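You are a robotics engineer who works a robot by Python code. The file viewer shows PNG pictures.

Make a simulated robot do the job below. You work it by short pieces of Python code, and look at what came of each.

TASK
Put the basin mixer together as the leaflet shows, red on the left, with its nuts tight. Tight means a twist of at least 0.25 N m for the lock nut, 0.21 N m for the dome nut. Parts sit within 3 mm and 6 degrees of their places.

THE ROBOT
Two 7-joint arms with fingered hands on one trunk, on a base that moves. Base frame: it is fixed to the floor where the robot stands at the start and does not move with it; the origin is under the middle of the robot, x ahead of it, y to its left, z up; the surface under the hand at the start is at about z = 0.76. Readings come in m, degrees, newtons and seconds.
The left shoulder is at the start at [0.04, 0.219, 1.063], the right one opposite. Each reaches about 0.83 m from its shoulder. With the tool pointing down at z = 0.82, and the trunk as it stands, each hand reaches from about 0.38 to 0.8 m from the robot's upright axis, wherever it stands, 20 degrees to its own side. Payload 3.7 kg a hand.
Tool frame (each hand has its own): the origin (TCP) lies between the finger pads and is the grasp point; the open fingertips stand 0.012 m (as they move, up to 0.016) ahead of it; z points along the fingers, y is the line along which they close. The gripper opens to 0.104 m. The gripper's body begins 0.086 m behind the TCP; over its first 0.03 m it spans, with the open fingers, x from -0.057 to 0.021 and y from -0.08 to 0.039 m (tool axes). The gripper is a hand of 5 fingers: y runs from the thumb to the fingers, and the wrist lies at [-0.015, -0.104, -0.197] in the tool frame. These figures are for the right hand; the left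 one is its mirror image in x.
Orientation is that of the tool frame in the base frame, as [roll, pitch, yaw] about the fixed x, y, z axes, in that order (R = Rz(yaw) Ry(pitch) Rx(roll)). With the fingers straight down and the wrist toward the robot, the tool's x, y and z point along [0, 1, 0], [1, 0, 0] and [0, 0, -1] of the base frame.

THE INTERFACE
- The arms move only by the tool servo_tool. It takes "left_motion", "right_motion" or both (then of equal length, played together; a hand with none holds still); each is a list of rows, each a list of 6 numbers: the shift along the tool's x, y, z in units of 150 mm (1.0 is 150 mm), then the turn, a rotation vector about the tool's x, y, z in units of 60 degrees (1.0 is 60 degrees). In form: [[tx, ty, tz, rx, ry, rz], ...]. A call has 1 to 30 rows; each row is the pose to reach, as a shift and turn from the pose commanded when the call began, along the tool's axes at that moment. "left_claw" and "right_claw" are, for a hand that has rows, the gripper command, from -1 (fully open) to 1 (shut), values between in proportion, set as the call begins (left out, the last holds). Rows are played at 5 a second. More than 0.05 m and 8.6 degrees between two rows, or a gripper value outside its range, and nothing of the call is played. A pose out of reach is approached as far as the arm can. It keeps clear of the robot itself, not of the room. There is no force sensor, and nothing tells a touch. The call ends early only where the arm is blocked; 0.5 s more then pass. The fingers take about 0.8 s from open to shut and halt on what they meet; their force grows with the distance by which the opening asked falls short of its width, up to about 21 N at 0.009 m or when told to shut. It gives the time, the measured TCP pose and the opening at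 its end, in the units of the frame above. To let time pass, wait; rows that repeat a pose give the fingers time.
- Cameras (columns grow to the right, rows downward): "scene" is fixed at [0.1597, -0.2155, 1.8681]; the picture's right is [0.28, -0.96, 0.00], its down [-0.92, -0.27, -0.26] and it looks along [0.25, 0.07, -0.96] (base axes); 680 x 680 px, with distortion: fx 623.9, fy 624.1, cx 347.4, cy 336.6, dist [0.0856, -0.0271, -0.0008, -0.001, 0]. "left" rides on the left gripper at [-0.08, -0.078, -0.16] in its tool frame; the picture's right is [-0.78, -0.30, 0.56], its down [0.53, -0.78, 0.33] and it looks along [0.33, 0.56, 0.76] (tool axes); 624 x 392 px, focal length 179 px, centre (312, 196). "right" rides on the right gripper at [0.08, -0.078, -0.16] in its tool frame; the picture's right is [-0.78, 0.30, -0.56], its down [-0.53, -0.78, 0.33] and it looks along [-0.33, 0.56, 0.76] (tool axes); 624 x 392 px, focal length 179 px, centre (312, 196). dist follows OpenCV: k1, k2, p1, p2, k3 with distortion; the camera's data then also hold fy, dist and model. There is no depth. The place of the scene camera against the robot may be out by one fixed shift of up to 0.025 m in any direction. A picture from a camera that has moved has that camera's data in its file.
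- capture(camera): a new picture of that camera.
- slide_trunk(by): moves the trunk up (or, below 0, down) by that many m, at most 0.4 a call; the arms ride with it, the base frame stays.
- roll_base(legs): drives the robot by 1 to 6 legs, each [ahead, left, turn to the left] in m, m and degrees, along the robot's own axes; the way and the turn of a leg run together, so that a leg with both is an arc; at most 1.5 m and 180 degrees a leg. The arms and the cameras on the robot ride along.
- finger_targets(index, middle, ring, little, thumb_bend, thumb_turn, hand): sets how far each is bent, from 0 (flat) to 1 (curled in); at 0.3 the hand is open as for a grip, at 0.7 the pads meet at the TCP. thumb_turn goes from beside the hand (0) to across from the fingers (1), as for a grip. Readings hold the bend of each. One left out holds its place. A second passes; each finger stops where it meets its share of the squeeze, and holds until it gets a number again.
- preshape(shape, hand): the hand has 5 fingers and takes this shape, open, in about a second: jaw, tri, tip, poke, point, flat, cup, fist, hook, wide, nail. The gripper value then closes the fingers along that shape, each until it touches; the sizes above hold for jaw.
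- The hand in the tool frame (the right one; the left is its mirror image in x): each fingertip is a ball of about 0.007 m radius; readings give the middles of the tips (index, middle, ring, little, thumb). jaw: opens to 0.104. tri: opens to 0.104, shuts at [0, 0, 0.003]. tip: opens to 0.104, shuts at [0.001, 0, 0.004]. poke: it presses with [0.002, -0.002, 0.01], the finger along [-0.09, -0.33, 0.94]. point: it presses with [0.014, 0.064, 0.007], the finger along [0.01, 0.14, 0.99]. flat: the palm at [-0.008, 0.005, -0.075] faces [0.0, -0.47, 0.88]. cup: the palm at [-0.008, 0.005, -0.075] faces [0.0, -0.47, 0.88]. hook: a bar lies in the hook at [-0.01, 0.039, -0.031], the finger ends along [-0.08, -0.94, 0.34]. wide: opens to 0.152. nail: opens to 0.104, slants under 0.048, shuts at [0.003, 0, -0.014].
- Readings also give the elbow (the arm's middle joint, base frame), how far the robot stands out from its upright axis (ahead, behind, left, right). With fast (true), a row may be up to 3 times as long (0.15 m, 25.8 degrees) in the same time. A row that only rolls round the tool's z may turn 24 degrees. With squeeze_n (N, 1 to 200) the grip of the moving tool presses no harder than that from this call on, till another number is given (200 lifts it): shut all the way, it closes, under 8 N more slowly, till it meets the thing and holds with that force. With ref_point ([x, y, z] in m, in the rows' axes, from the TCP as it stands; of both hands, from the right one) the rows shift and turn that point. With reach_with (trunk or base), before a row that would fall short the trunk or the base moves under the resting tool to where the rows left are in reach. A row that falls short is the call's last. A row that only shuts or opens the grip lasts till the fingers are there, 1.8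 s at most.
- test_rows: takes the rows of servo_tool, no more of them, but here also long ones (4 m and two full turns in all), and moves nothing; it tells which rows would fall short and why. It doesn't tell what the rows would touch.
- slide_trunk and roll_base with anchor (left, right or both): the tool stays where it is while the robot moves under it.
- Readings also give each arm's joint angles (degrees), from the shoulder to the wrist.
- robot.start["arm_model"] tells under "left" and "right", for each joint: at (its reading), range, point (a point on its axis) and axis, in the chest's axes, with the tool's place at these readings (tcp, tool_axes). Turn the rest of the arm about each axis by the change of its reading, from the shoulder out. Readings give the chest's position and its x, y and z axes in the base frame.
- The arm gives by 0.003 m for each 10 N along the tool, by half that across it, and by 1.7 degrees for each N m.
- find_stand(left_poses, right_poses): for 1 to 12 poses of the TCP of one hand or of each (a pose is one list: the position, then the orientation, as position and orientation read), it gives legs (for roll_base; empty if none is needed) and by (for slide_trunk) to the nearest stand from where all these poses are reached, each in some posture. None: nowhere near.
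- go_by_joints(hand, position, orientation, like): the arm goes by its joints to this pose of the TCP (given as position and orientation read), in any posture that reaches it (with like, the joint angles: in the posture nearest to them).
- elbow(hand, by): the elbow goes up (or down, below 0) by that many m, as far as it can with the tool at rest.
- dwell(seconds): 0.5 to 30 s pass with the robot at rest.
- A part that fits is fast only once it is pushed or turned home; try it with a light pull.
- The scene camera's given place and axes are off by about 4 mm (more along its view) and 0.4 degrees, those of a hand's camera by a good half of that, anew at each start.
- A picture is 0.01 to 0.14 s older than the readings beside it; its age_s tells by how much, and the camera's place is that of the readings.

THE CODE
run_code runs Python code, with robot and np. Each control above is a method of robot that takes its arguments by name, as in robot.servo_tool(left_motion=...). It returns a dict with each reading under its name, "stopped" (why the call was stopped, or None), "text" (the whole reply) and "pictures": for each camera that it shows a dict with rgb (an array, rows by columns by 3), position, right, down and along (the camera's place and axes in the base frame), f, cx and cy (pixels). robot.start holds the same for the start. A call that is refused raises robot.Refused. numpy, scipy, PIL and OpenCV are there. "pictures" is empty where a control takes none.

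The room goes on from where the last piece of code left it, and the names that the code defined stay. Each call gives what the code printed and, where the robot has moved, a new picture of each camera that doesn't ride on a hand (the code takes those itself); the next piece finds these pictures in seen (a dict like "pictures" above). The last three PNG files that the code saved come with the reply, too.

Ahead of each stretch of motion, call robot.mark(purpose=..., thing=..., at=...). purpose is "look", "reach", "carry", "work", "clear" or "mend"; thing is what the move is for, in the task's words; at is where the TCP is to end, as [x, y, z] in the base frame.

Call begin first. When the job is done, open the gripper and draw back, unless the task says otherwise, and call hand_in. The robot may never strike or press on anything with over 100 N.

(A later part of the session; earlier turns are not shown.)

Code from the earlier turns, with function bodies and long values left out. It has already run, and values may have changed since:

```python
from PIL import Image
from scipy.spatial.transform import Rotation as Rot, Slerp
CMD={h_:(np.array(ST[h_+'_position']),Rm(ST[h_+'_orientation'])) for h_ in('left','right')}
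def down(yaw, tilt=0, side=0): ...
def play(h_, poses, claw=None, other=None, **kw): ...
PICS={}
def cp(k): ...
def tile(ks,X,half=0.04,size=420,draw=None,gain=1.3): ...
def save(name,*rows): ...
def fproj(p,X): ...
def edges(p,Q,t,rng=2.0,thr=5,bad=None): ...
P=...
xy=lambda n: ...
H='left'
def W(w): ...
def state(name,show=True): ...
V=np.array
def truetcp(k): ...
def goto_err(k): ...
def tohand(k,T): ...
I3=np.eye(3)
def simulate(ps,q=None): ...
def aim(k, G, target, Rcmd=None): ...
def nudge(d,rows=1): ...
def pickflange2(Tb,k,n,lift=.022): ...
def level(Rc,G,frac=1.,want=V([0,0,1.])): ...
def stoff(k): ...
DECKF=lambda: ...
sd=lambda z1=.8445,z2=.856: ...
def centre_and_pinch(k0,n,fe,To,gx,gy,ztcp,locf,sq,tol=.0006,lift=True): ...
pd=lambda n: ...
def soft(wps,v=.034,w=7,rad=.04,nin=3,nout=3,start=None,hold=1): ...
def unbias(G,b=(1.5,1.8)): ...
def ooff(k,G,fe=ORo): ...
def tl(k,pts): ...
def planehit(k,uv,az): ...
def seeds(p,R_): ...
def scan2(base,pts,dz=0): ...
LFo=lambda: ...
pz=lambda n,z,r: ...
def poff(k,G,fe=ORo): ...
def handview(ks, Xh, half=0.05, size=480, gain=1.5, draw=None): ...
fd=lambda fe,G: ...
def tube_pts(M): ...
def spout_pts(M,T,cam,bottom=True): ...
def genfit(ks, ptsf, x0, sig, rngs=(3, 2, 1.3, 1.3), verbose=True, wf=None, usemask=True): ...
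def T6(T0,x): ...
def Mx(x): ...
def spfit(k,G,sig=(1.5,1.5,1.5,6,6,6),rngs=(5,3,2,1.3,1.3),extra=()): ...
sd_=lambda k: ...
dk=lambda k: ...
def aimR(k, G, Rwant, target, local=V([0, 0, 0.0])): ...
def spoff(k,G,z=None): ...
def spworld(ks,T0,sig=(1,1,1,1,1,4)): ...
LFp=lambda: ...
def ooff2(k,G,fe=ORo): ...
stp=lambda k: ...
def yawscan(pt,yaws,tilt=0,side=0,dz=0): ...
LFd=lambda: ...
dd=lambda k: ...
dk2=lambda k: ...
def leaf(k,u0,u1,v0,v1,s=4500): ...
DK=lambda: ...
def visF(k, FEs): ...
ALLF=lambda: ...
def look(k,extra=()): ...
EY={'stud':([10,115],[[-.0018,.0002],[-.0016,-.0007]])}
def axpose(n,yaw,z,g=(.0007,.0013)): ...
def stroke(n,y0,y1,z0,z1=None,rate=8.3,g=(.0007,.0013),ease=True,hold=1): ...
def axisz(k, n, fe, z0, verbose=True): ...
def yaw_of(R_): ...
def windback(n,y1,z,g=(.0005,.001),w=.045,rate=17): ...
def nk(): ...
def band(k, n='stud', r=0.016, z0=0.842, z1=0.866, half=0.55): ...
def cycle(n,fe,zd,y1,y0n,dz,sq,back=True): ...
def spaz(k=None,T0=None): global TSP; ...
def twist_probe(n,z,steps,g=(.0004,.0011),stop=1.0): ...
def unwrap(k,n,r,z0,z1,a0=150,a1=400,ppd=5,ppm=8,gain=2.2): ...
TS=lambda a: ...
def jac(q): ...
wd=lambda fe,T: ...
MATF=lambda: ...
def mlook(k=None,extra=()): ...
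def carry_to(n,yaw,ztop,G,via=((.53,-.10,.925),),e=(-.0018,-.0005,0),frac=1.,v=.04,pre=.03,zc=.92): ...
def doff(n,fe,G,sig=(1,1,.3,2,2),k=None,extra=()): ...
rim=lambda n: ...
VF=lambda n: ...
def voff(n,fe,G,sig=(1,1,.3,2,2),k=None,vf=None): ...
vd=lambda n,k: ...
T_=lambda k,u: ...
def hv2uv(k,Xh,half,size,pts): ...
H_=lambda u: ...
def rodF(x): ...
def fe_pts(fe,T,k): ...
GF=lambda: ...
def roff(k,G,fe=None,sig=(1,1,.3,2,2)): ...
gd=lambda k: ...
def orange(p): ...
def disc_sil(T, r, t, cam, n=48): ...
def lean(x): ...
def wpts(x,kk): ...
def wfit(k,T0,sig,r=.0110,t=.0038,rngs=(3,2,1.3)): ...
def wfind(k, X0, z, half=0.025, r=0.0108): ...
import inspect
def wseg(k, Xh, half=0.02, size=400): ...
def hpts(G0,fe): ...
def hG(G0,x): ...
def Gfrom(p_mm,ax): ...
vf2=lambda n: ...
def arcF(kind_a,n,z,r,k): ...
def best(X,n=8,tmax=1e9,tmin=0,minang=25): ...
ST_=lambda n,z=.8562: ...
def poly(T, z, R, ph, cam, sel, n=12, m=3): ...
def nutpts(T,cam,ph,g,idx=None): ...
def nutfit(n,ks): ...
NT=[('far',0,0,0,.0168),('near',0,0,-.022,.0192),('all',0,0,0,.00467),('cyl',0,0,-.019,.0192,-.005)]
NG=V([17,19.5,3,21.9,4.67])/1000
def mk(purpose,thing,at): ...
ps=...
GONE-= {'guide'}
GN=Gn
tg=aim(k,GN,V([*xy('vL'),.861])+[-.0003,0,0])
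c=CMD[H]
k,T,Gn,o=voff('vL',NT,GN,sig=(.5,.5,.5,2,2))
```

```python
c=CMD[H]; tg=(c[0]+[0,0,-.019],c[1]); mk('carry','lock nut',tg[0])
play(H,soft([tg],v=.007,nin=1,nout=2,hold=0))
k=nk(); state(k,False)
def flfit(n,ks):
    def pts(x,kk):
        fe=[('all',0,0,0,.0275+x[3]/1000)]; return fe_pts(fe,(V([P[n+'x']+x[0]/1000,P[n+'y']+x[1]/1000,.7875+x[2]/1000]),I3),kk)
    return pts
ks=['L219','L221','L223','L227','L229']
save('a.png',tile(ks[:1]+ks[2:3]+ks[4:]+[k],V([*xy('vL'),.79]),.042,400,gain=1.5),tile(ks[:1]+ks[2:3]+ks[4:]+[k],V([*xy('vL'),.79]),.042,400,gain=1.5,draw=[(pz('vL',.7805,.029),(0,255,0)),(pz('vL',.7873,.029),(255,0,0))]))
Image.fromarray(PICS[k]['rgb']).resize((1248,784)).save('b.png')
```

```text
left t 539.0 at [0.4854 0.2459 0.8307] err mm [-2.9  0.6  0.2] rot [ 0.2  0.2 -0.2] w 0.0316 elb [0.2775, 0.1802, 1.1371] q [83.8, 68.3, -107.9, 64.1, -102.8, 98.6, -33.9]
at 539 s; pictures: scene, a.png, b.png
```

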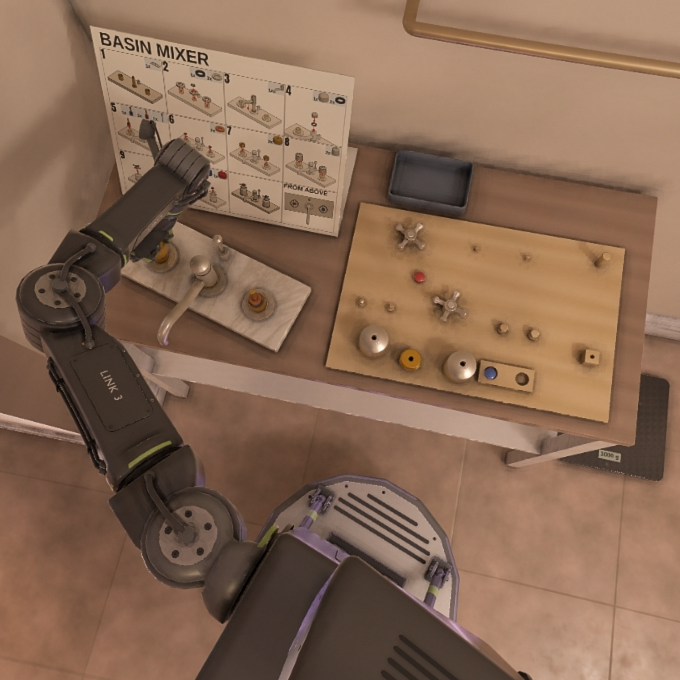

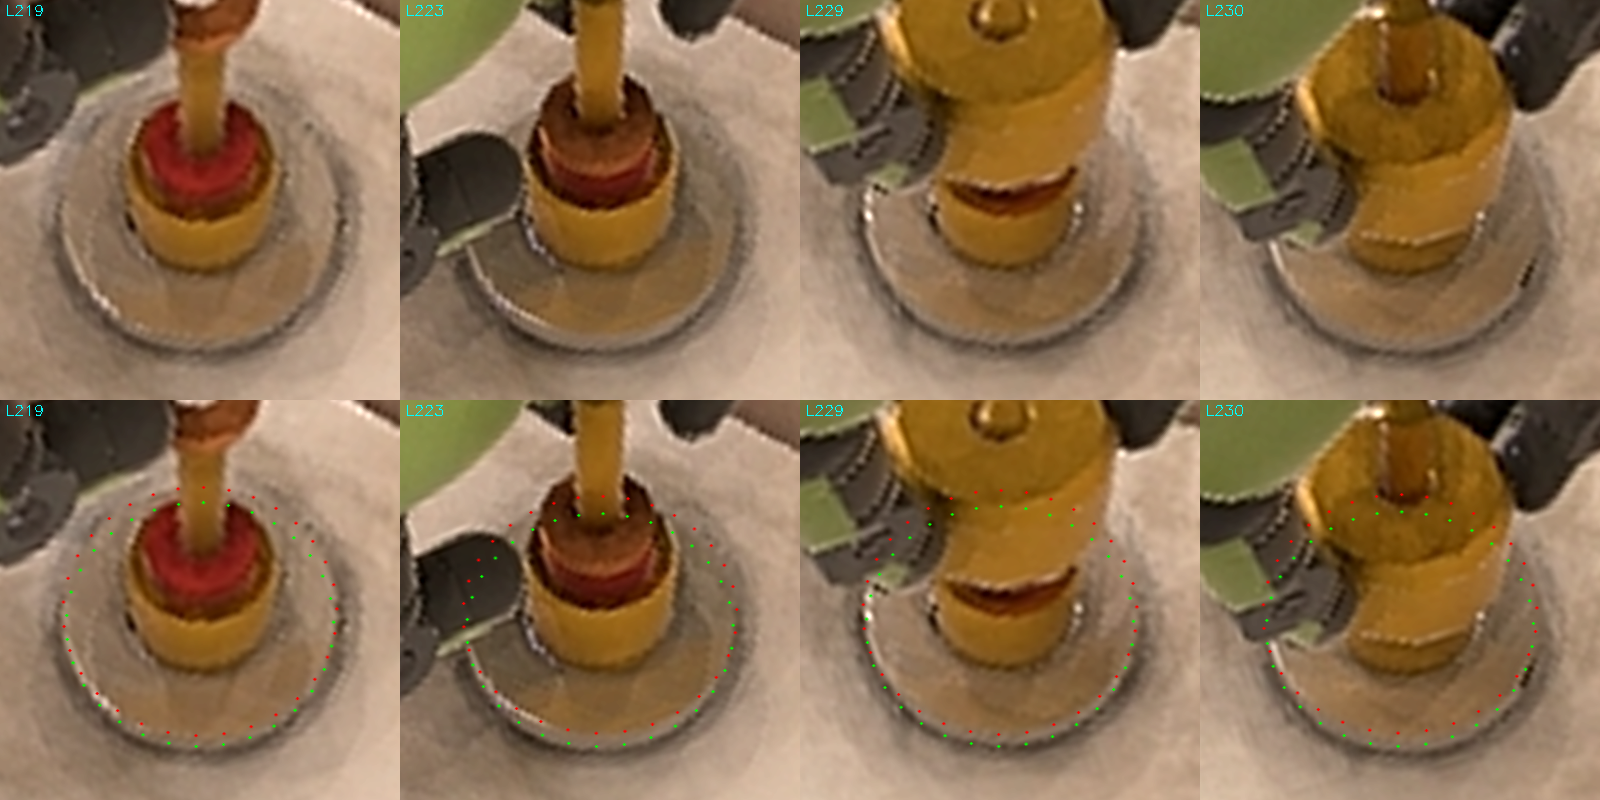

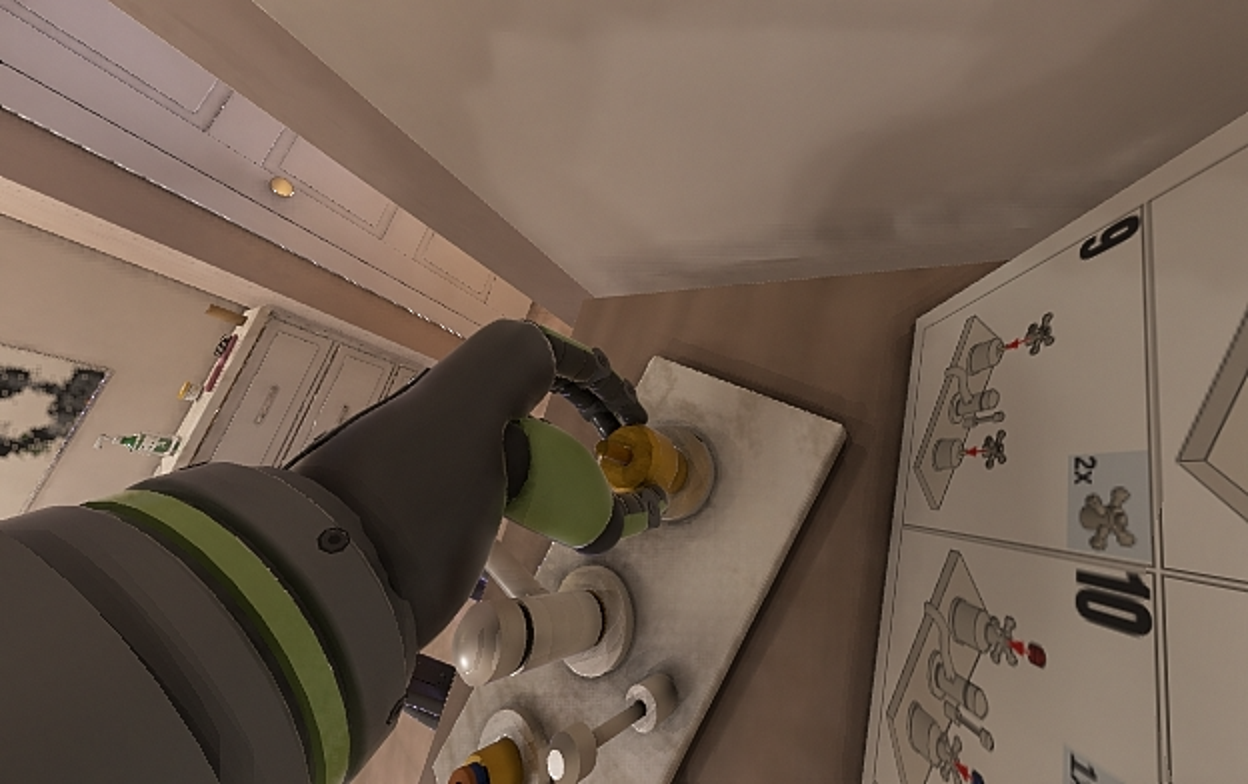

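```python
def nutaxis(k,n,z0,ph0=None,verbose=True,draw=False):
    # nut height and facet angle against the valve's foot and the stem's tip
    cam=cp(k)['position']; a0=np.arctan2(cam[1]-P[n+'y'],cam[0]-P[n+'x']); best_=None
    for p0 in ([0,10,20] if ph0 is None else [ph0]):
        idx=int(np.round((a0-np.radians(p0))/(np.pi/6)-.5))
        def pts(x,kk):
            sh=V([x[0],x[1],0])/1000
            Q,t=nutpts((V([*xy(n),z0+x[2]/1000])+sh+V([x[4],x[5],0])/1000,I3),cam,np.radians(x[3]),NG,idx); keep=np.r_[0:6,9:39,44:50,51:61]
            Q1,t1=arcF((-55,65,14),n,P['v_zb'],P['v_ro'],kk); Q2,t2=arcF((-40,100,20),n,.7808,.029,kk)
            return np.vstack([Q[keep],Q1+sh,Q2+sh+V([x[6],x[7],0])/1000]),np.vstack([t[keep],t1,t2])
        x=genfit([k],pts,V([0,0,0,p0,0,0,0,0.]),[1.5,1.5,3,8,.2,.2,.4,.4],(2.5,1.8,1.2,1.2),verbose=False)
        Q,t=pts(x,k); e,nn,w=edges(cp(k),Q,t,1.2); r=((fproj(cp(k),Q)-e)*nn).sum(1); sc=np.sum((w[:36]>0)*np.minimum(r[:36]**2,.5))/max(1,(w[:36]>0).sum())
        if best_ is None or sc<best_[0]: best_=(sc,x,Q)
    sc,x,Q=best_; yw=yaw_of(truetcp(k)[1]); z=z0+x[2]/1000; gh=tohand(k,(V([*xy(n),z])+V([x[0],x[1],0])/1000,I3))[0]*1000
    e=goto_err(k)[0]*1000-[x[0],x[1],0]; rz=Rot.from_matrix(goto_err(k)[1]).as_rotvec(degrees=True)
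    if verbose: print('  %s top %.2f  phase %.1f  yaw %.1f in-hand phase %.1f  sc %.2f'%(k,z*1000,x[3]%30,yw,(x[3]-yw)%30,sc),'axis in hand',gh.round(1),'err',e.round(1),'rot',rz.round(1),'\n    w',PICS[k]['st']['left_grip_width'],(np.array(PICS[k]['st']['left_fingertips'])[[0,1,4]]*1000).round(1).tolist())
    NQ[k]=Q; return z,x[3]%30,gh,e
NQ={}
def nview(ks,n,z,size=400,half=.036,draw=True): return np.hstack([tile([kk],V([*xy(n),z-.012]),half,size,gain=1.7,draw=[(NQ[kk],(0,255,0))] if draw and kk in NQ else None) for kk in ks])
k0=k; nutaxis(k0,'vL',.835)
nudge([0,0,-.005],3)
k=nk(); state(k,False); nutaxis(k,'vL',.831)
save('a.png',nview([k0,k],'vL',.832,600))
```

```text
L230 top 833.20  phase 29.8  yaw 134.9 in-hand phase 14.9  sc 0.17 axis in hand [ 1.5  0.8 -3.8] err [-2.  -1.4 -1.1] rot [ 0.3  0.2 -0.1] 
    w 0.0316 [[-9.1, 20.4, 4.0], [9.0, 21.9, 3.7], [-0.8, -25.7, 3.1]]
left t 539.9 at [0.4862 0.2463 0.8264] err mm [-2.1  1.   0.9] rot [ 0.2  0.2 -0.2] w 0.0316 elb [0.276, 0.178, 1.1357] q [83.3, 68.1, -107.9, 63.6, -102.7, 98.0, -34.0]
  L231 top 828.92  phase 1.1  yaw 134.8 in-hand phase 16.3  sc 0.22 axis in hand [ 2.1  0.6 -2.8] err [-1.6 -0.8  0.6] rot [ 0.1  0.1 -0.2] 
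    w 0.0316 [[-8.1, 21.1, 4.2], [9.0, 21.9, 3.7], [-0.8, -25.7, 3.1]]
at 540 s; pictures: scene, a.png
```

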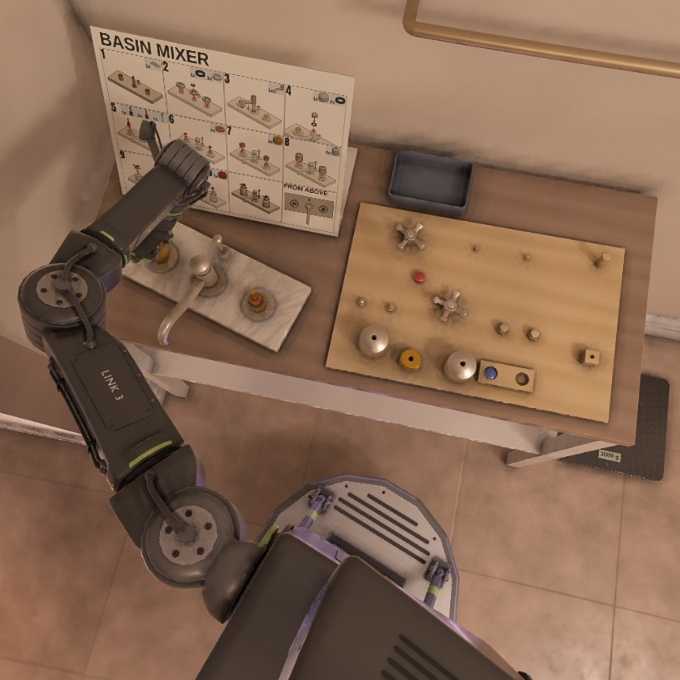

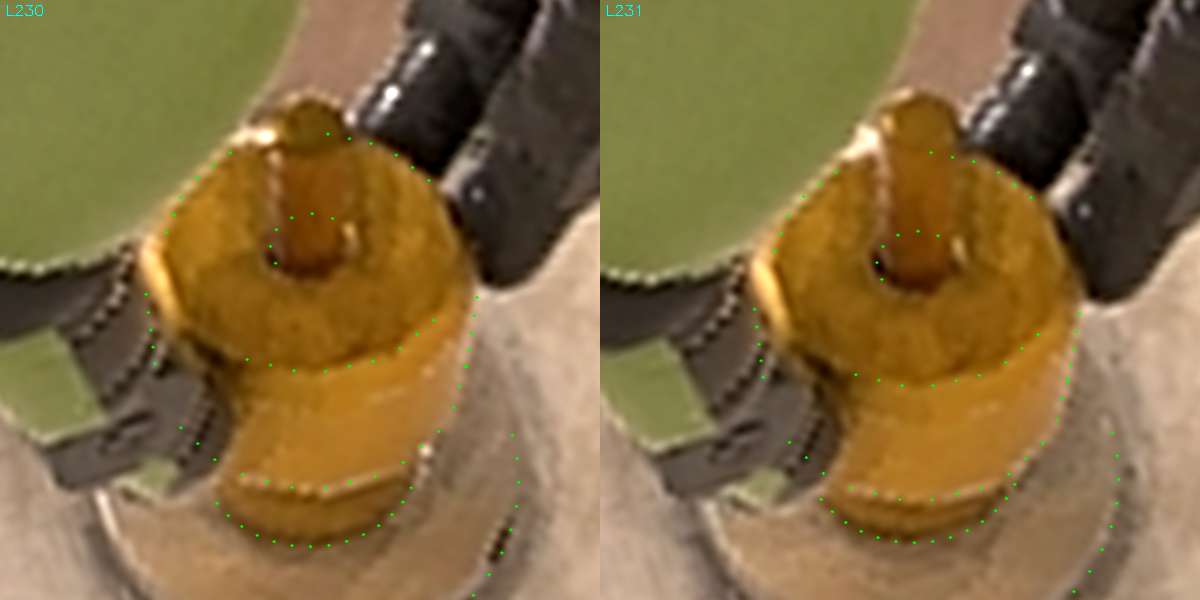

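```python
src=inspect.getsource(nutaxis).replace("keep=np.r_[0:6,9:39,44:50,51:61]","keep=np.r_[0:6,9:39,51:61]"); exec(src)
nudge([0,0,-.0025],2)
k0=k; k=nk(); state(k,False); nutaxis(k0,'vL',.829); nutaxis(k,'vL',.828)
save('a.png',nview([k0,k],'vL',.832,600))
```

```text
left t 540.6 at [0.4847 0.246  0.8229] err mm [-3.6  0.7 -0.1] rot [ 0.3  0.3 -0.1] w 0.0315 elb [0.2787, 0.1818, 1.1344] q [82.8, 68.0, -107.9, 63.6, -102.6, 97.6, -33.7]
  L231 top 829.03  phase 0.1  yaw 134.8 in-hand phase 15.3  sc 0.20 axis in hand [ 2.1  0.8 -2.9] err [-1.6 -1.   0.6] rot [ 0.1  0.1 -0.2] 
    w 0.0316 [[-8.1, 21.1, 4.2], [9.0, 21.9, 3.7], [-0.8, -25.7, 3.1]]
  L232 top 827.79  phase 1.1  yaw 135.0 in-hand phase 16.2  sc 0.13 axis in hand [ 1.2 -0.1 -5.1] err [-2.8 -1.  -0.3] rot [ 0.1  0.2 -0. ] 
    w 0.0315 [[-8.1, 21.1, 4.2], [9.0, 21.9, 3.7], [-0.5, -23.6, 3.2]]
at 541 s; pictures: scene, a.png
```

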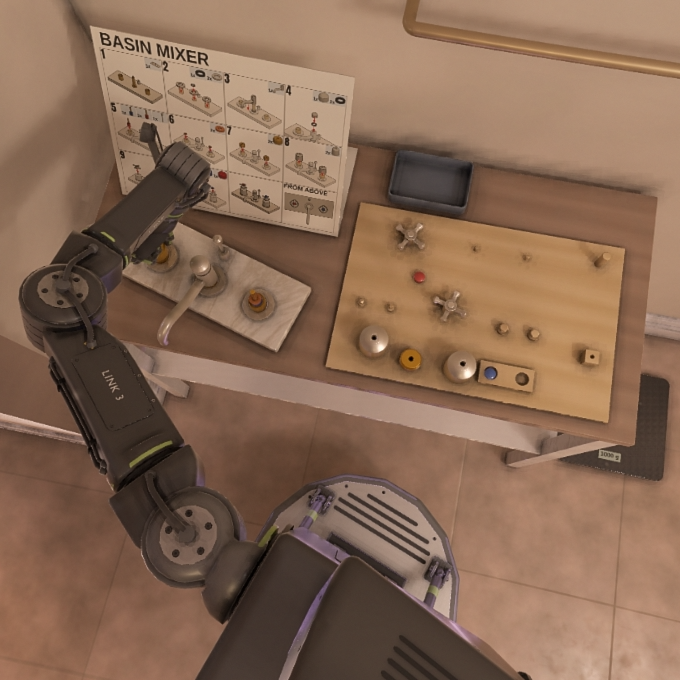

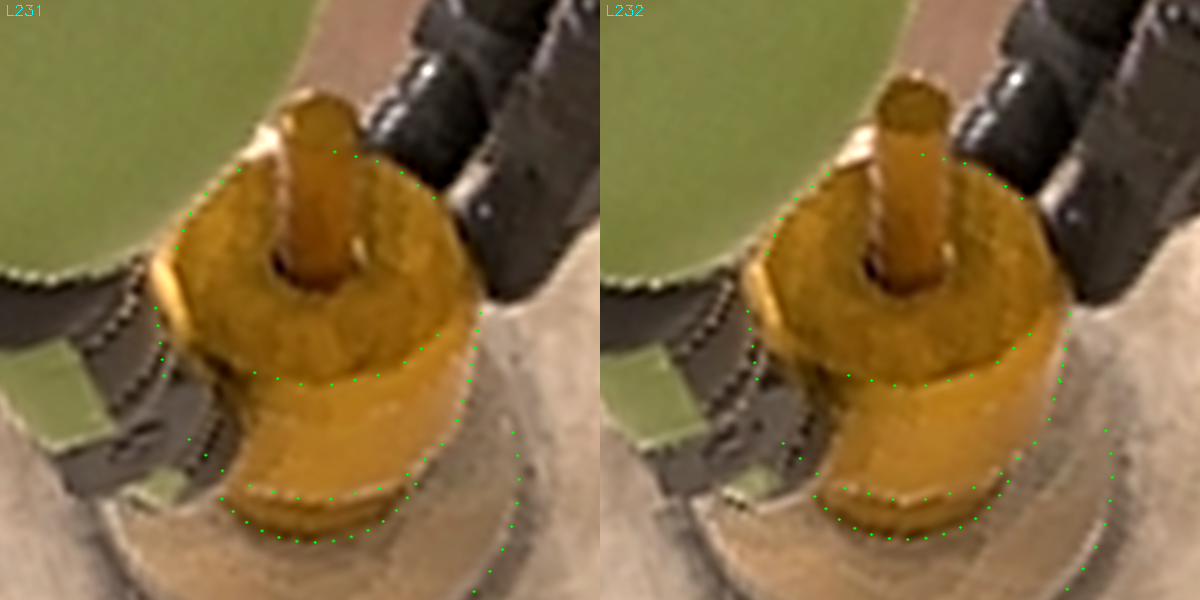

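```python
def nutaxis(k,n,z0,ph0=None,verbose=True,zs=.8562):
    # nut height and facet angle against the valve's foot and the stem's tip
    cam=cp(k)['position']; a0=np.arctan2(cam[1]-P[n+'y'],cam[0]-P[n+'x']); best_=None
    for p0 in ([0,10,20] if ph0 is None else [ph0]):
        idx=int(np.round((a0-np.radians(p0))/(np.pi/6)-.5))
        def pts(x,kk):
            sh=V([x[0],x[1],x[8]])/1000; sn=sh+V([x[4],x[5],0])/1000
            Q,t=nutpts((V([*xy(n),z0+x[2]/1000])+sn,I3),cam,np.radians(x[3]),NG,idx); keep=np.r_[0:5,10:39,51:61]
            Q1,t1=arcF((-55,65,14),n,P['v_zb'],P['v_ro'],kk); Q2,t2=arcF((-40,100,20),n,.7808,.029,kk); Q3,t3=arcF((95,265,14),n,zs,.004,kk); Q4,t4=arcF((-70,70,8),n,z0+x[2]/1000,.00467,kk)
            return np.vstack([Q[keep],Q1+sh,Q2+sh+V([x[6],x[7],0])/1000,Q3+sn+V([x[9],x[10],0])/1000,Q4+sn]),np.vstack([t[keep],t1,t2,t3,t4])
        x=genfit([k],pts,V([0,0,0,p0,0,0,0,0.,0,0,0]),[1.5,1.5,3,8,.4,.4,.4,.4,1,.15,.15],(2.5,1.8,1.2,1.2),verbose=False)
        Q,t=pts(x,k); e,nn,w=edges(cp(k),Q,t,1.2); r=((fproj(cp(k),Q)-e)*nn).sum(1); sc=np.sum((w[:34]>0)*np.minimum(r[:34]**2,.5))/max(1,(w[:34]>0).sum())
        if best_ is None or sc<best_[0]: best_=(sc,x,Q)
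    sc,x,Q=best_; yw=yaw_of(truetcp(k)[1]); z=z0+x[2]/1000; gh=tohand(k,(V([*xy(n),z])+V([x[0]+x[4],x[1]+x[5],x[8]])/1000,I3))[0]*1000
    e=goto_err(k)[0]*1000-[x[0],x[1],x[8]]; rz=Rot.from_matrix(goto_err(k)[1]).as_rotvec(degrees=True)
    if verbose: print('  %s top %.2f  phase %.1f  yaw %.1f in-hand phase %.1f  sc %.2f'%(k,z*1000,x[3]%30,yw,(x[3]-yw)%30,sc),'axis in hand',gh.round(1),'err',e.round(1),'rot',rz.round(1),'\n    w',PICS[k]['st']['left_grip_width'],(np.array(PICS[k]['st']['left_fingertips'])[[0,1,4]]*1000).round(1).tolist())
    NQ[k]=Q; return z,x[3]%30,gh,e
for kk,z in (('L230',.834),('L231',.829),('L232',.827)): nutaxis(kk,'vL',z)
nudge([0,0,-.0025],2)
k0=k; k=nk(); state(k,False); nutaxis(k,'vL',.825)
save('a.png',nview([k0,k],'vL',.832,600))
```

```text
L230 top 835.46  phase 1.0  yaw 134.9 in-hand phase 16.1  sc 0.20 axis in hand [ 1.5  0.5 -3.9] err [-1.4 -1.   1. ] rot [ 0.3  0.2 -0.1] 
    w 0.0316 [[-9.1, 20.4, 4.0], [9.0, 21.9, 3.7], [-0.8, -25.7, 3.1]]
  L231 top 831.70  phase 0.3  yaw 134.8 in-hand phase 15.4  sc 0.17 axis in hand [ 1.5  0.6 -3.7] err [-1.2 -0.6  2.5] rot [ 0.1  0.1 -0.2] 
    w 0.0316 [[-8.1, 21.1, 4.2], [9.0, 21.9, 3.7], [-0.8, -25.7, 3.1]]
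  L232 top 829.00  phase 1.5  yaw 135.0 in-hand phase 16.5  sc 0.13 axis in hand [ 1.2  0.3 -4.8] err [-2.3 -0.8  1.2] rot [ 0.1  0.2 -0. ] 
    w 0.0315 [[-8.1, 21.1, 4.2], [9.0, 21.9, 3.7], [-0.5, -23.6, 3.2]]
left t 541.2 at [0.4848 0.2458 0.8224] err mm [-3.5  0.5  1.9] rot [ 0.4  0.2 -0.1] w 0.0316 elb [0.2791, 0.1763, 1.1333] q [82.6, 67.8, -107.9, 63.3, -102.5, 97.4, -33.7]
  L233 top 828.93  phase 2.4  yaw 135.0 in-hand phase 17.4  sc 0.09 axis in hand [ 1.1  0.3 -5.4] err [-2.3 -0.8  3. ] rot [ 0.2  0.1 -0. ] 
    w 0.0316 [[-8.1, 21.1, 4.2], [8.5, 22.4, 4.3], [-0.5, -23.6, 3.2]]
at 541 s; pictures: scene, a.png
```

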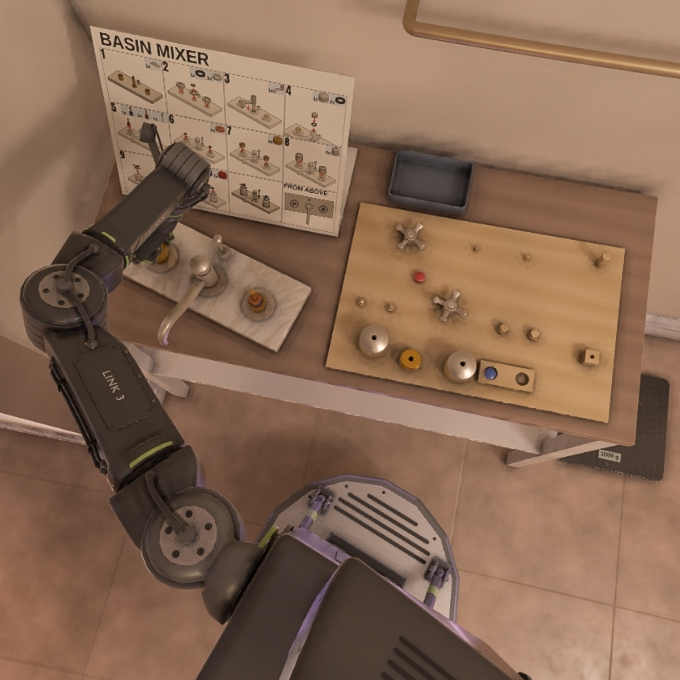

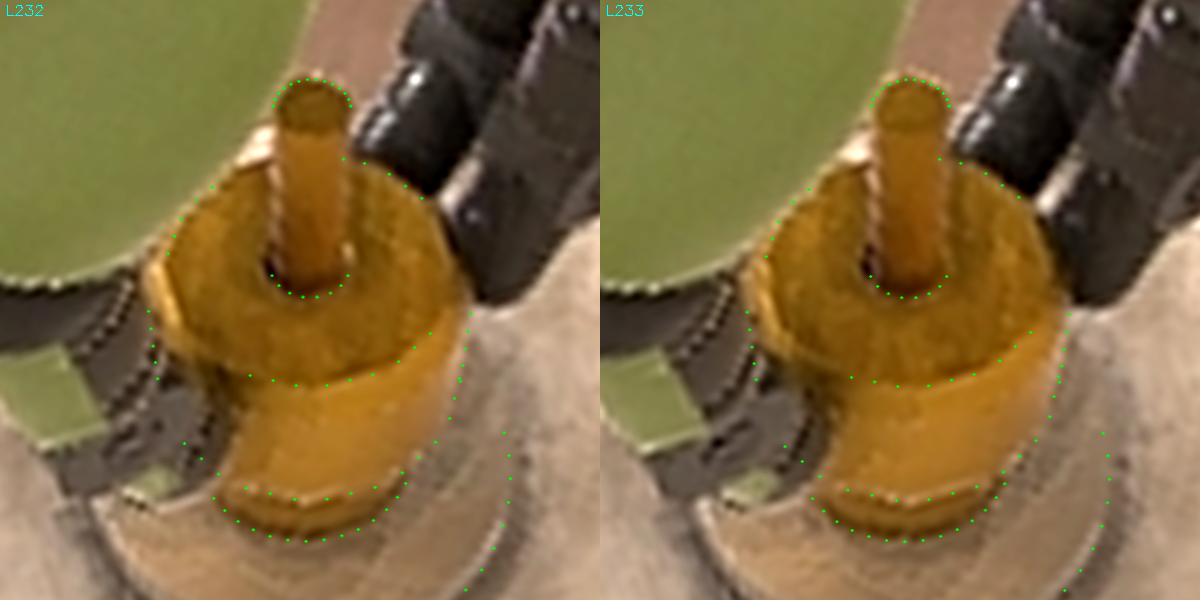

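```python
EY['vL']=([10,70,135],[[-.002,-.0005],[-.0022,-.0004],[-.0023,-.0008]])
gN=(.0012,.0003)
print((axpose('vL',135,.8205,gN)[0]-CMD[H][0])*1000)
ps=stroke('vL',135,15,.8207,.8207,g=gN,hold=0); simulate(ps)
mk('work','lock nut',ps[-1][0]); play(H,ps)
k=nk(); state(k,False); z,ph,gh,e=nutaxis(k,'vL',.8285)
save('a.png',nview(['L233',k],'vL',.832,600))
```

```text
[-0.2113 -0.4718 -0.0474]
sim: rows 16 margin 19.0 elbow ymax 0.251 end q [  83.   99. -111.   94. -119.   31. -136.] [0.1224 0.2509 1.1534]
left t 545.3 at [0.4841 0.2429 0.8219] err mm [-2.6  0.3  1.2] rot [ 0.2 -0.  -0.1] w 0.0322 elb [0.1143, 0.2512, 1.1481] q [82.7, 100.5, -108.5, 95.2, -118.2, 32.5, -137.3]
  L234 top 829.59  phase 1.9  yaw 15.0 in-hand phase 17.0  sc 0.09 axis in hand [ 1.  -0.2 -6.7] err [-1.7 -0.4  2.2] rot [ 0.1 -0.1 -0. ] 
    w 0.0322 [[-8.1, 21.1, 4.2], [8.1, 23.5, 4.3], [-0.5, -23.6, 3.2]]
at 545 s; pictures: scene, a.png
```

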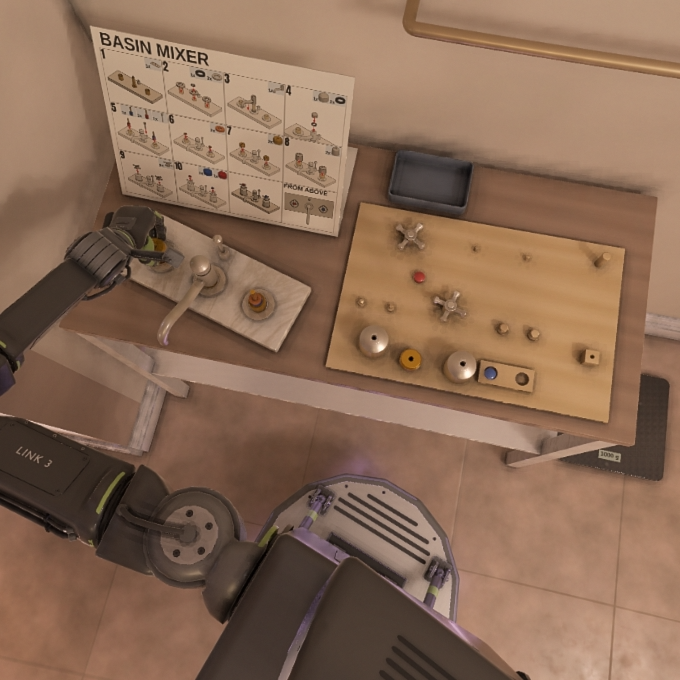

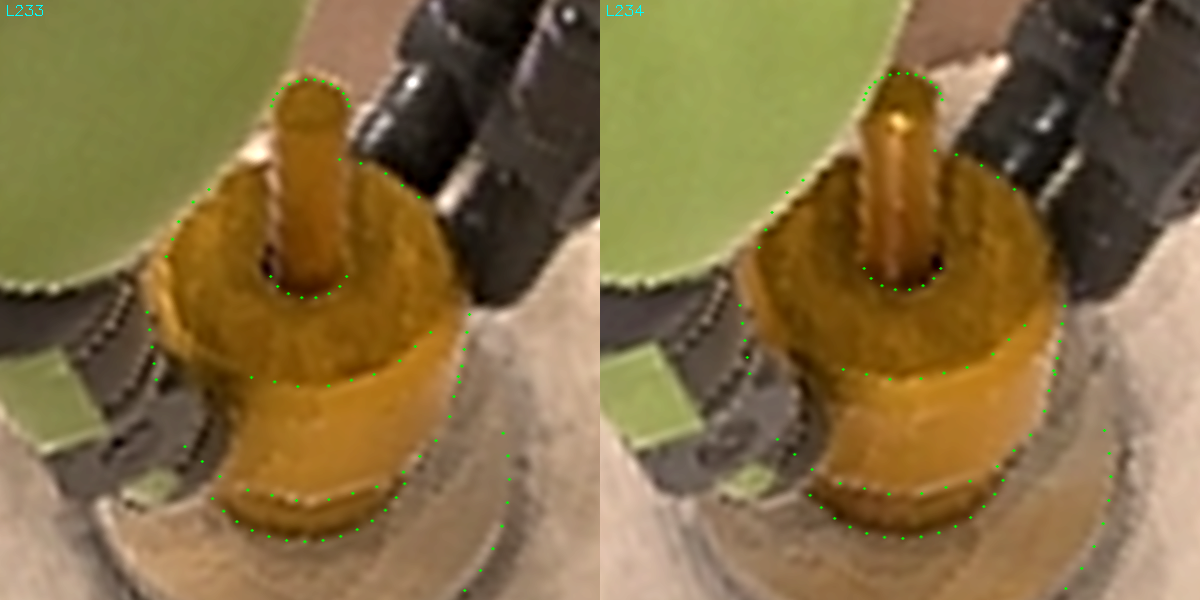

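```python
EY['vL']=([10,70,135],[[-.0018,-.0004],[-.0022,-.0004],[-.0023,-.0008]])
simulate(stroke('vL',15,162,.822,.822,g=gN))
def wind(n,y1,z,g,w=.053,rate=19):
    c=CMD[H]; y0=yaw_of(c[1]); m=int(np.ceil((y1-6-y0)/rate+.5)); wt=np.ones(m); wt[0]=.5; f=np.cumsum(wt)/wt.sum()
    ps=[c]+[(c[0],down(y0+(y1-6-y0)*a)) for a in f]+[axpose(n,y1,z,g)]
    return play(H,ps,claw=W(w))
wind('vL',160,.8213,gN)
k=nk(); state(k,False); z,ph,gh,e=nutaxis(k,'vL',.8285)
save('a.png',nview(['L233',k],'vL',.832,600))
```

```text
sim: rows 20 margin 9.4 elbow ymax 0.252 end q [  79.   60. -102.   42.  -92.  106.  -23.] [0.3065 0.1537 1.1088]
left t 549.3 at [0.4855 0.2462 0.8213] err mm [-2.2  1.   0. ] rot [-0.3 -0.1 -0.1] w 0.0528 elb [0.3002, 0.1577, 1.1101] q [77.4, 61.7, -99.8, 44.6, -93.7, 105.0, -24.0]
  L235 top 828.14  phase 4.0  yaw 160.0 in-hand phase 24.1  sc 0.14 axis in hand [ 1.6  1.2 -6.1] err [-1.3 -0.1  0.7] rot [-0.5 -0.  -0. ] 
    w 0.0528 [[-8.3, 34.3, 4.1], [8.0, 34.0, 4.1], [0.4, -35.5, 2.7]]
at 549 s; pictures: scene, a.png
```

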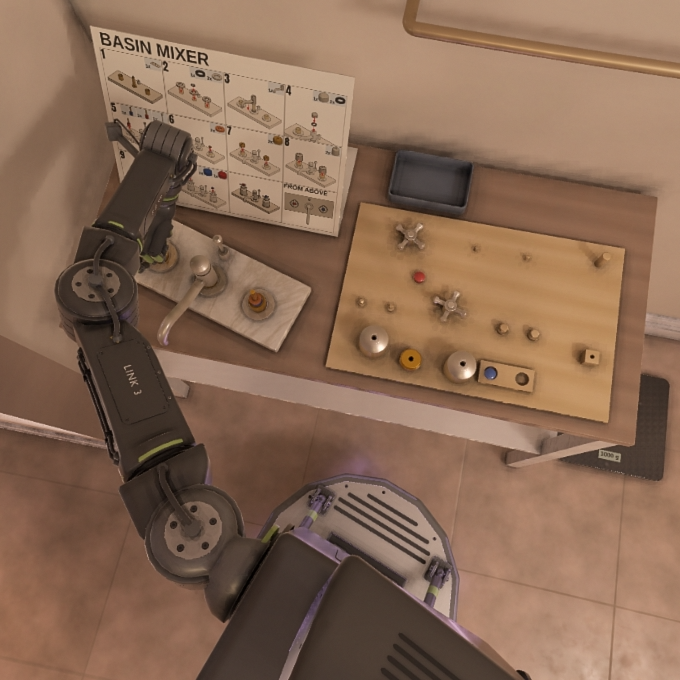

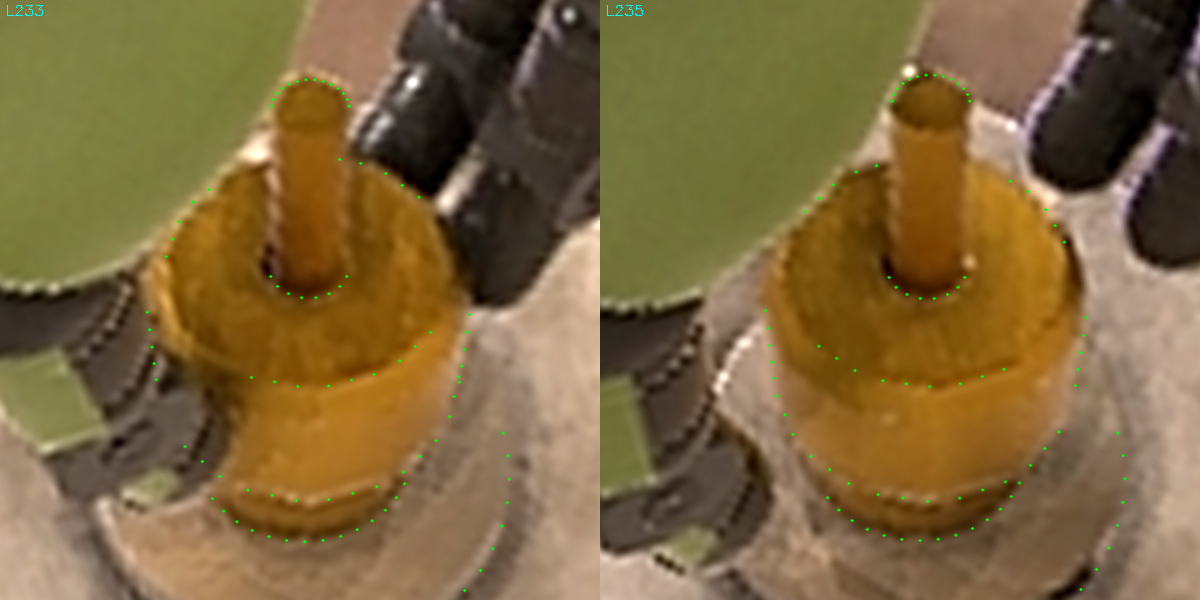

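```python
LOG={}
def ncycle(n,zt,y1,y0n,sq=12,back=True,dz=-.007,g=None,ph=None):
    g=gN if g is None else g; z=zt+dz; y0=yaw_of(CMD[H][1])
    play(H,[CMD[H]]+stroke(n,y0,y1,z,z-.0005,g=g,hold=0),claw=1,squeeze_n=sq)
    k1=nk(); state(k1,False); r1=nutaxis(k1,n,zt-.0005)
    if not back: return r1,None,k1,None
    wind(n,y0n,z-.0003,g); k2=nk(); state(k2,False); r2=nutaxis(k2,n,zt-.0005); LOG.setdefault(n,[]).append((k2,round(r2[0]*1000,2),round(r2[1],1))); return r1,r2,k1,k2
zt=.8282; ks=[]
for i in range(2):
    r1,r2,k1,k2=ncycle('vL',zt,13,160); zt=min(zt,r2[0]); ks+=[k1,k2]
    if abs(r1[2][0])>3.5: break
print(LOG); save('a.png',nview(ks,'vL',.83,400))
```

```text
left t 554.8 at [0.4837 0.2414 0.8219] err mm [-2.8 -1.1  1.2] rot [ 0.1 -0.3 -0.2] w 0.0311 elb [0.1101, 0.2517, 1.1474] q [79.6, 100.9, -105.6, 95.0, -115.0, 31.0, -141.7]
  L236 top 828.74  phase 22.6  yaw 12.8 in-hand phase 9.8  sc 0.14 axis in hand [ 0.6  0.3 -7.8] err [-2.1 -0.   0.2] rot [ 0.2 -0.3 -0.2] 
    w 0.0311 [[-8.8, 21.4, 3.8], [8.9, 23.5, 4.0], [-0.4, -23.0, 2.9]]
left t 558.1 at [0.4851 0.2465 0.821 ] err mm [-2.6  1.3  0.1] rot [-0.4 -0.1  0.3] w 0.0531 elb [0.3013, 0.1558, 1.1113] q [76.6, 61.4, -98.7, 43.8, -94.1, 105.0, -24.0]
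  L237 top 827.60  phase 8.5  yaw 160.2 in-hand phase 28.4  sc 0.15 axis in hand [ 1.8  1.6 -5.7] err [-0.8 -0.   1. ] rot [-0.3 -0.1  0.2] 
    w 0.0531 [[-8.4, 33.0, 3.8], [8.1, 32.8, 3.6], [0.1, -35.4, 2.5]]
left t 563.6 at [0.4845 0.2402 0.821 ] err mm [-2.  -2.3  0.9] rot [-0.  -0.3 -0.2] w 0.03 elb [0.1194, 0.2481, 1.1563] q [71.7, 99.9, -100.4, 94.5, -115.5, 28.7, -139.2]
  L238 top 828.45  phase 14.5  yaw 12.8 in-hand phase 1.7  sc 0.13 axis in hand [ 2.3  0.4 -8.2] err [-2.  -1.7  0.1] rot [-0.2 -0.2 -0.2] 
    w 0.03 [[-8.9, 21.4, 4.0], [9.8, 24.2, 4.4], [0.1, -23.1, 3.6]]
left t 566.8 at [0.4844 0.2464 0.821 ] err mm [-3.3  1.2  0.7] rot [-0.2 -0.   0.4] w 0.0537 elb [0.3006, 0.1534, 1.1055] q [73.9, 61.1, -94.4, 43.1, -96.4, 105.5, -24.1]
  L239 top 827.13  phase 15.3  yaw 160.4 in-hand phase 4.9  sc 0.16 axis in hand [ 1.7  1.3 -6.2] err [-1.  -0.1  0.6] rot [-0.2  0.   0.4] 
    w 0.0537 [[-8.3, 33.7, 4.0], [8.8, 34.1, 4.4], [-0.3, -35.2, 3.4]]
{'vL': [('L237', np.float64(827.6), np.float64(8.5)), ('L239', np.float64(827.13), np.float64(15.3))]}
at 567 s; pictures: scene, a.png
```

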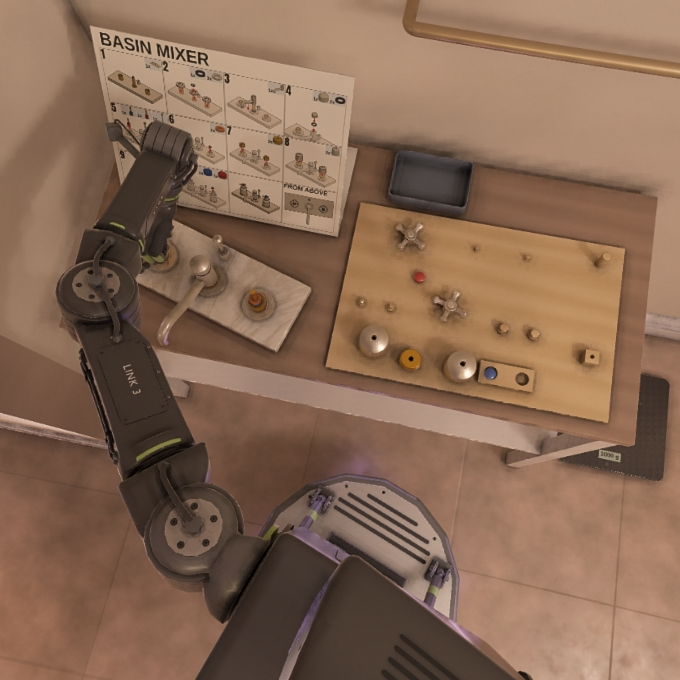

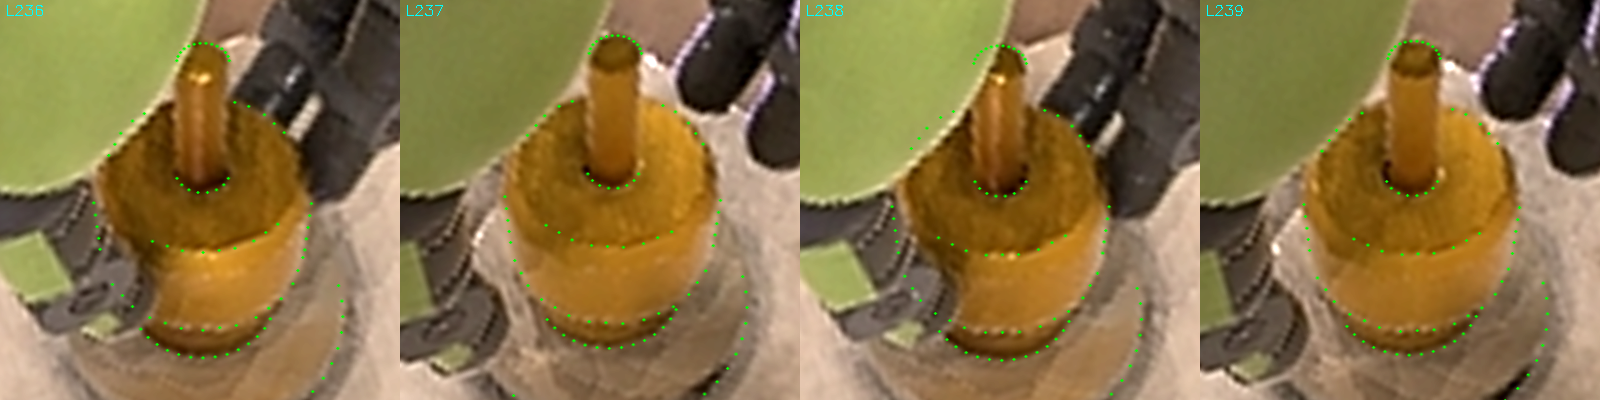

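```python
ks=[]
for i in range(3):
    r1,r2,k1,k2=ncycle('vL',zt,13,160); dzz=zt-r2[0]; zt=min(zt,r2[0]); ks+=[k1,k2]
    th=PICS[k1]['st']['left_fingertips'][4][0]*1000
    if abs(r1[2][0])>3.5 or abs(th)>2.5 or dzz<.0002: break
print(LOG); save('a.png',nview(ks[-4:],'vL',.83,400))
```

```text
left t 572.4 at [0.4837 0.2423 0.8202] err mm [-2.8 -0.2  0.6] rot [ 0.1 -0.1  0.1] w 0.029 elb [0.1197, 0.2503, 1.1563] q [74.3, 100.0, -102.5, 94.5, -115.9, 29.4, -139.4]
  L240 top 828.00  phase 18.3  yaw 13.0 in-hand phase 5.3  sc 0.10 axis in hand [ 0.9  0.4 -7.7] err [-2.3 -0.4  0.6] rot [ 0. -0. -0.] 
    w 0.029 [[-10.5, 20.8, 3.9], [9.5, 23.0, 3.7], [0.0, -23.3, 2.8]]
left t 575.8 at [0.4864 0.2455 0.8193] err mm [-1.3  0.3 -0.5] rot [-0.3  0.   0.1] w 0.0535 elb [0.2992, 0.1551, 1.1089] q [76.3, 61.0, -98.7, 43.3, -94.1, 104.9, -24.3]
  L241 top 826.68  phase 17.2  yaw 160.0 in-hand phase 7.2  sc 0.10 axis in hand [ 1.4  1.6 -6.3] err [-0.7 -0.4  0.5] rot [-0.3  0.1  0. ] 
    w 0.0535 [[-8.6, 34.0, 4.3], [9.7, 34.3, 3.8], [-0.2, -34.6, 3.6]]
left t 581.2 at [0.4836 0.2423 0.8196] err mm [-2.9 -0.2  0.4] rot [-0.1 -0.4 -0.1] w 0.0312 elb [0.1199, 0.2489, 1.1575] q [71.3, 99.9, -100.2, 94.2, -115.4, 28.2, -139.4]
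  L242 top 827.32  phase 25.1  yaw 12.8 in-hand phase 12.3  sc 0.07 axis in hand [ 0.9 -0.1 -8. ] err [-1.7 -0.3  0.1] rot [-0.1 -0.3 -0.2] 
    w 0.0312 [[-8.6, 20.8, 3.7], [9.3, 23.3, 3.9], [0.1, -23.7, 3.2]]
left t 584.4 at [0.4851 0.246  0.8193] err mm [-2.6  0.8 -0.1] rot [-0.3  0.   0.1] w 0.0526 elb [0.3005, 0.1552, 1.1016] q [72.5, 61.4, -90.0, 43.9, -99.3, 107.3, -24.2]
  L243 top 825.98  phase 23.2  yaw 160.1 in-hand phase 13.0  sc 0.09 axis in hand [ 1.2  2.1 -5.9] err [-0.4 -0.9  0.7] rot [-0.3  0.   0.1] 
    w 0.0526 [[-9.0, 33.8, 3.8], [9.1, 34.4, 3.3], [0.7, -33.8, 3.2]]
left t 589.8 at [0.4837 0.2415 0.8187] err mm [-2.8 -1.   0.2] rot [-0.1 -0.1 -0.3] w 0.0312 elb [0.1219, 0.2502, 1.1593] q [63.7, 100.0, -93.5, 94.7, -115.2, 27.7, -138.2]
  L244 top 826.64  phase 0.4  yaw 12.7 in-hand phase 17.7  sc 0.11 axis in hand [ 2.4  0.8 -7.4] err [-2.4 -1.8  0.7] rot [-0.  -0.2 -0.3] 
    w 0.0312 [[-9.1, 20.7, 3.8], [8.8, 24.0, 4.4], [0.7, -22.7, 3.4]]
left t 593.1 at [0.4853 0.2467 0.8197] err mm [-2.4  1.5  1. ] rot [-0.3 -0.2  0.1] w 0.0535 elb [0.2942, 0.1612, 1.0868] q [69.9, 62.0, -83.3, 44.8, -103.3, 109.4, -24.3]
  L245 top 825.59  phase 6.9  yaw 160.2 in-hand phase 26.7  sc 0.12 axis in hand [ 1.1  1.3 -6.2] err [-1.  -0.7  0.7] rot [-0.3 -0.   0.2] 
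    w 0.0535 [[-8.4, 34.0, 4.4], [7.7, 33.0, 3.4], [0.9, -35.0, 2.6]]
{'vL': [('L237', np.float64(827.6), np.float64(8.5)), ('L239', np.float64(827.13), np.float64(15.3)), ('L241', np.float64(826.68), np.float64(17.2)), ('L243', np.float64(825.98), np.float64(23.2)), ('L245', np.float64(825.59), np.float64(6.9))]}
at 593 s; pictures: scene, a.png
```

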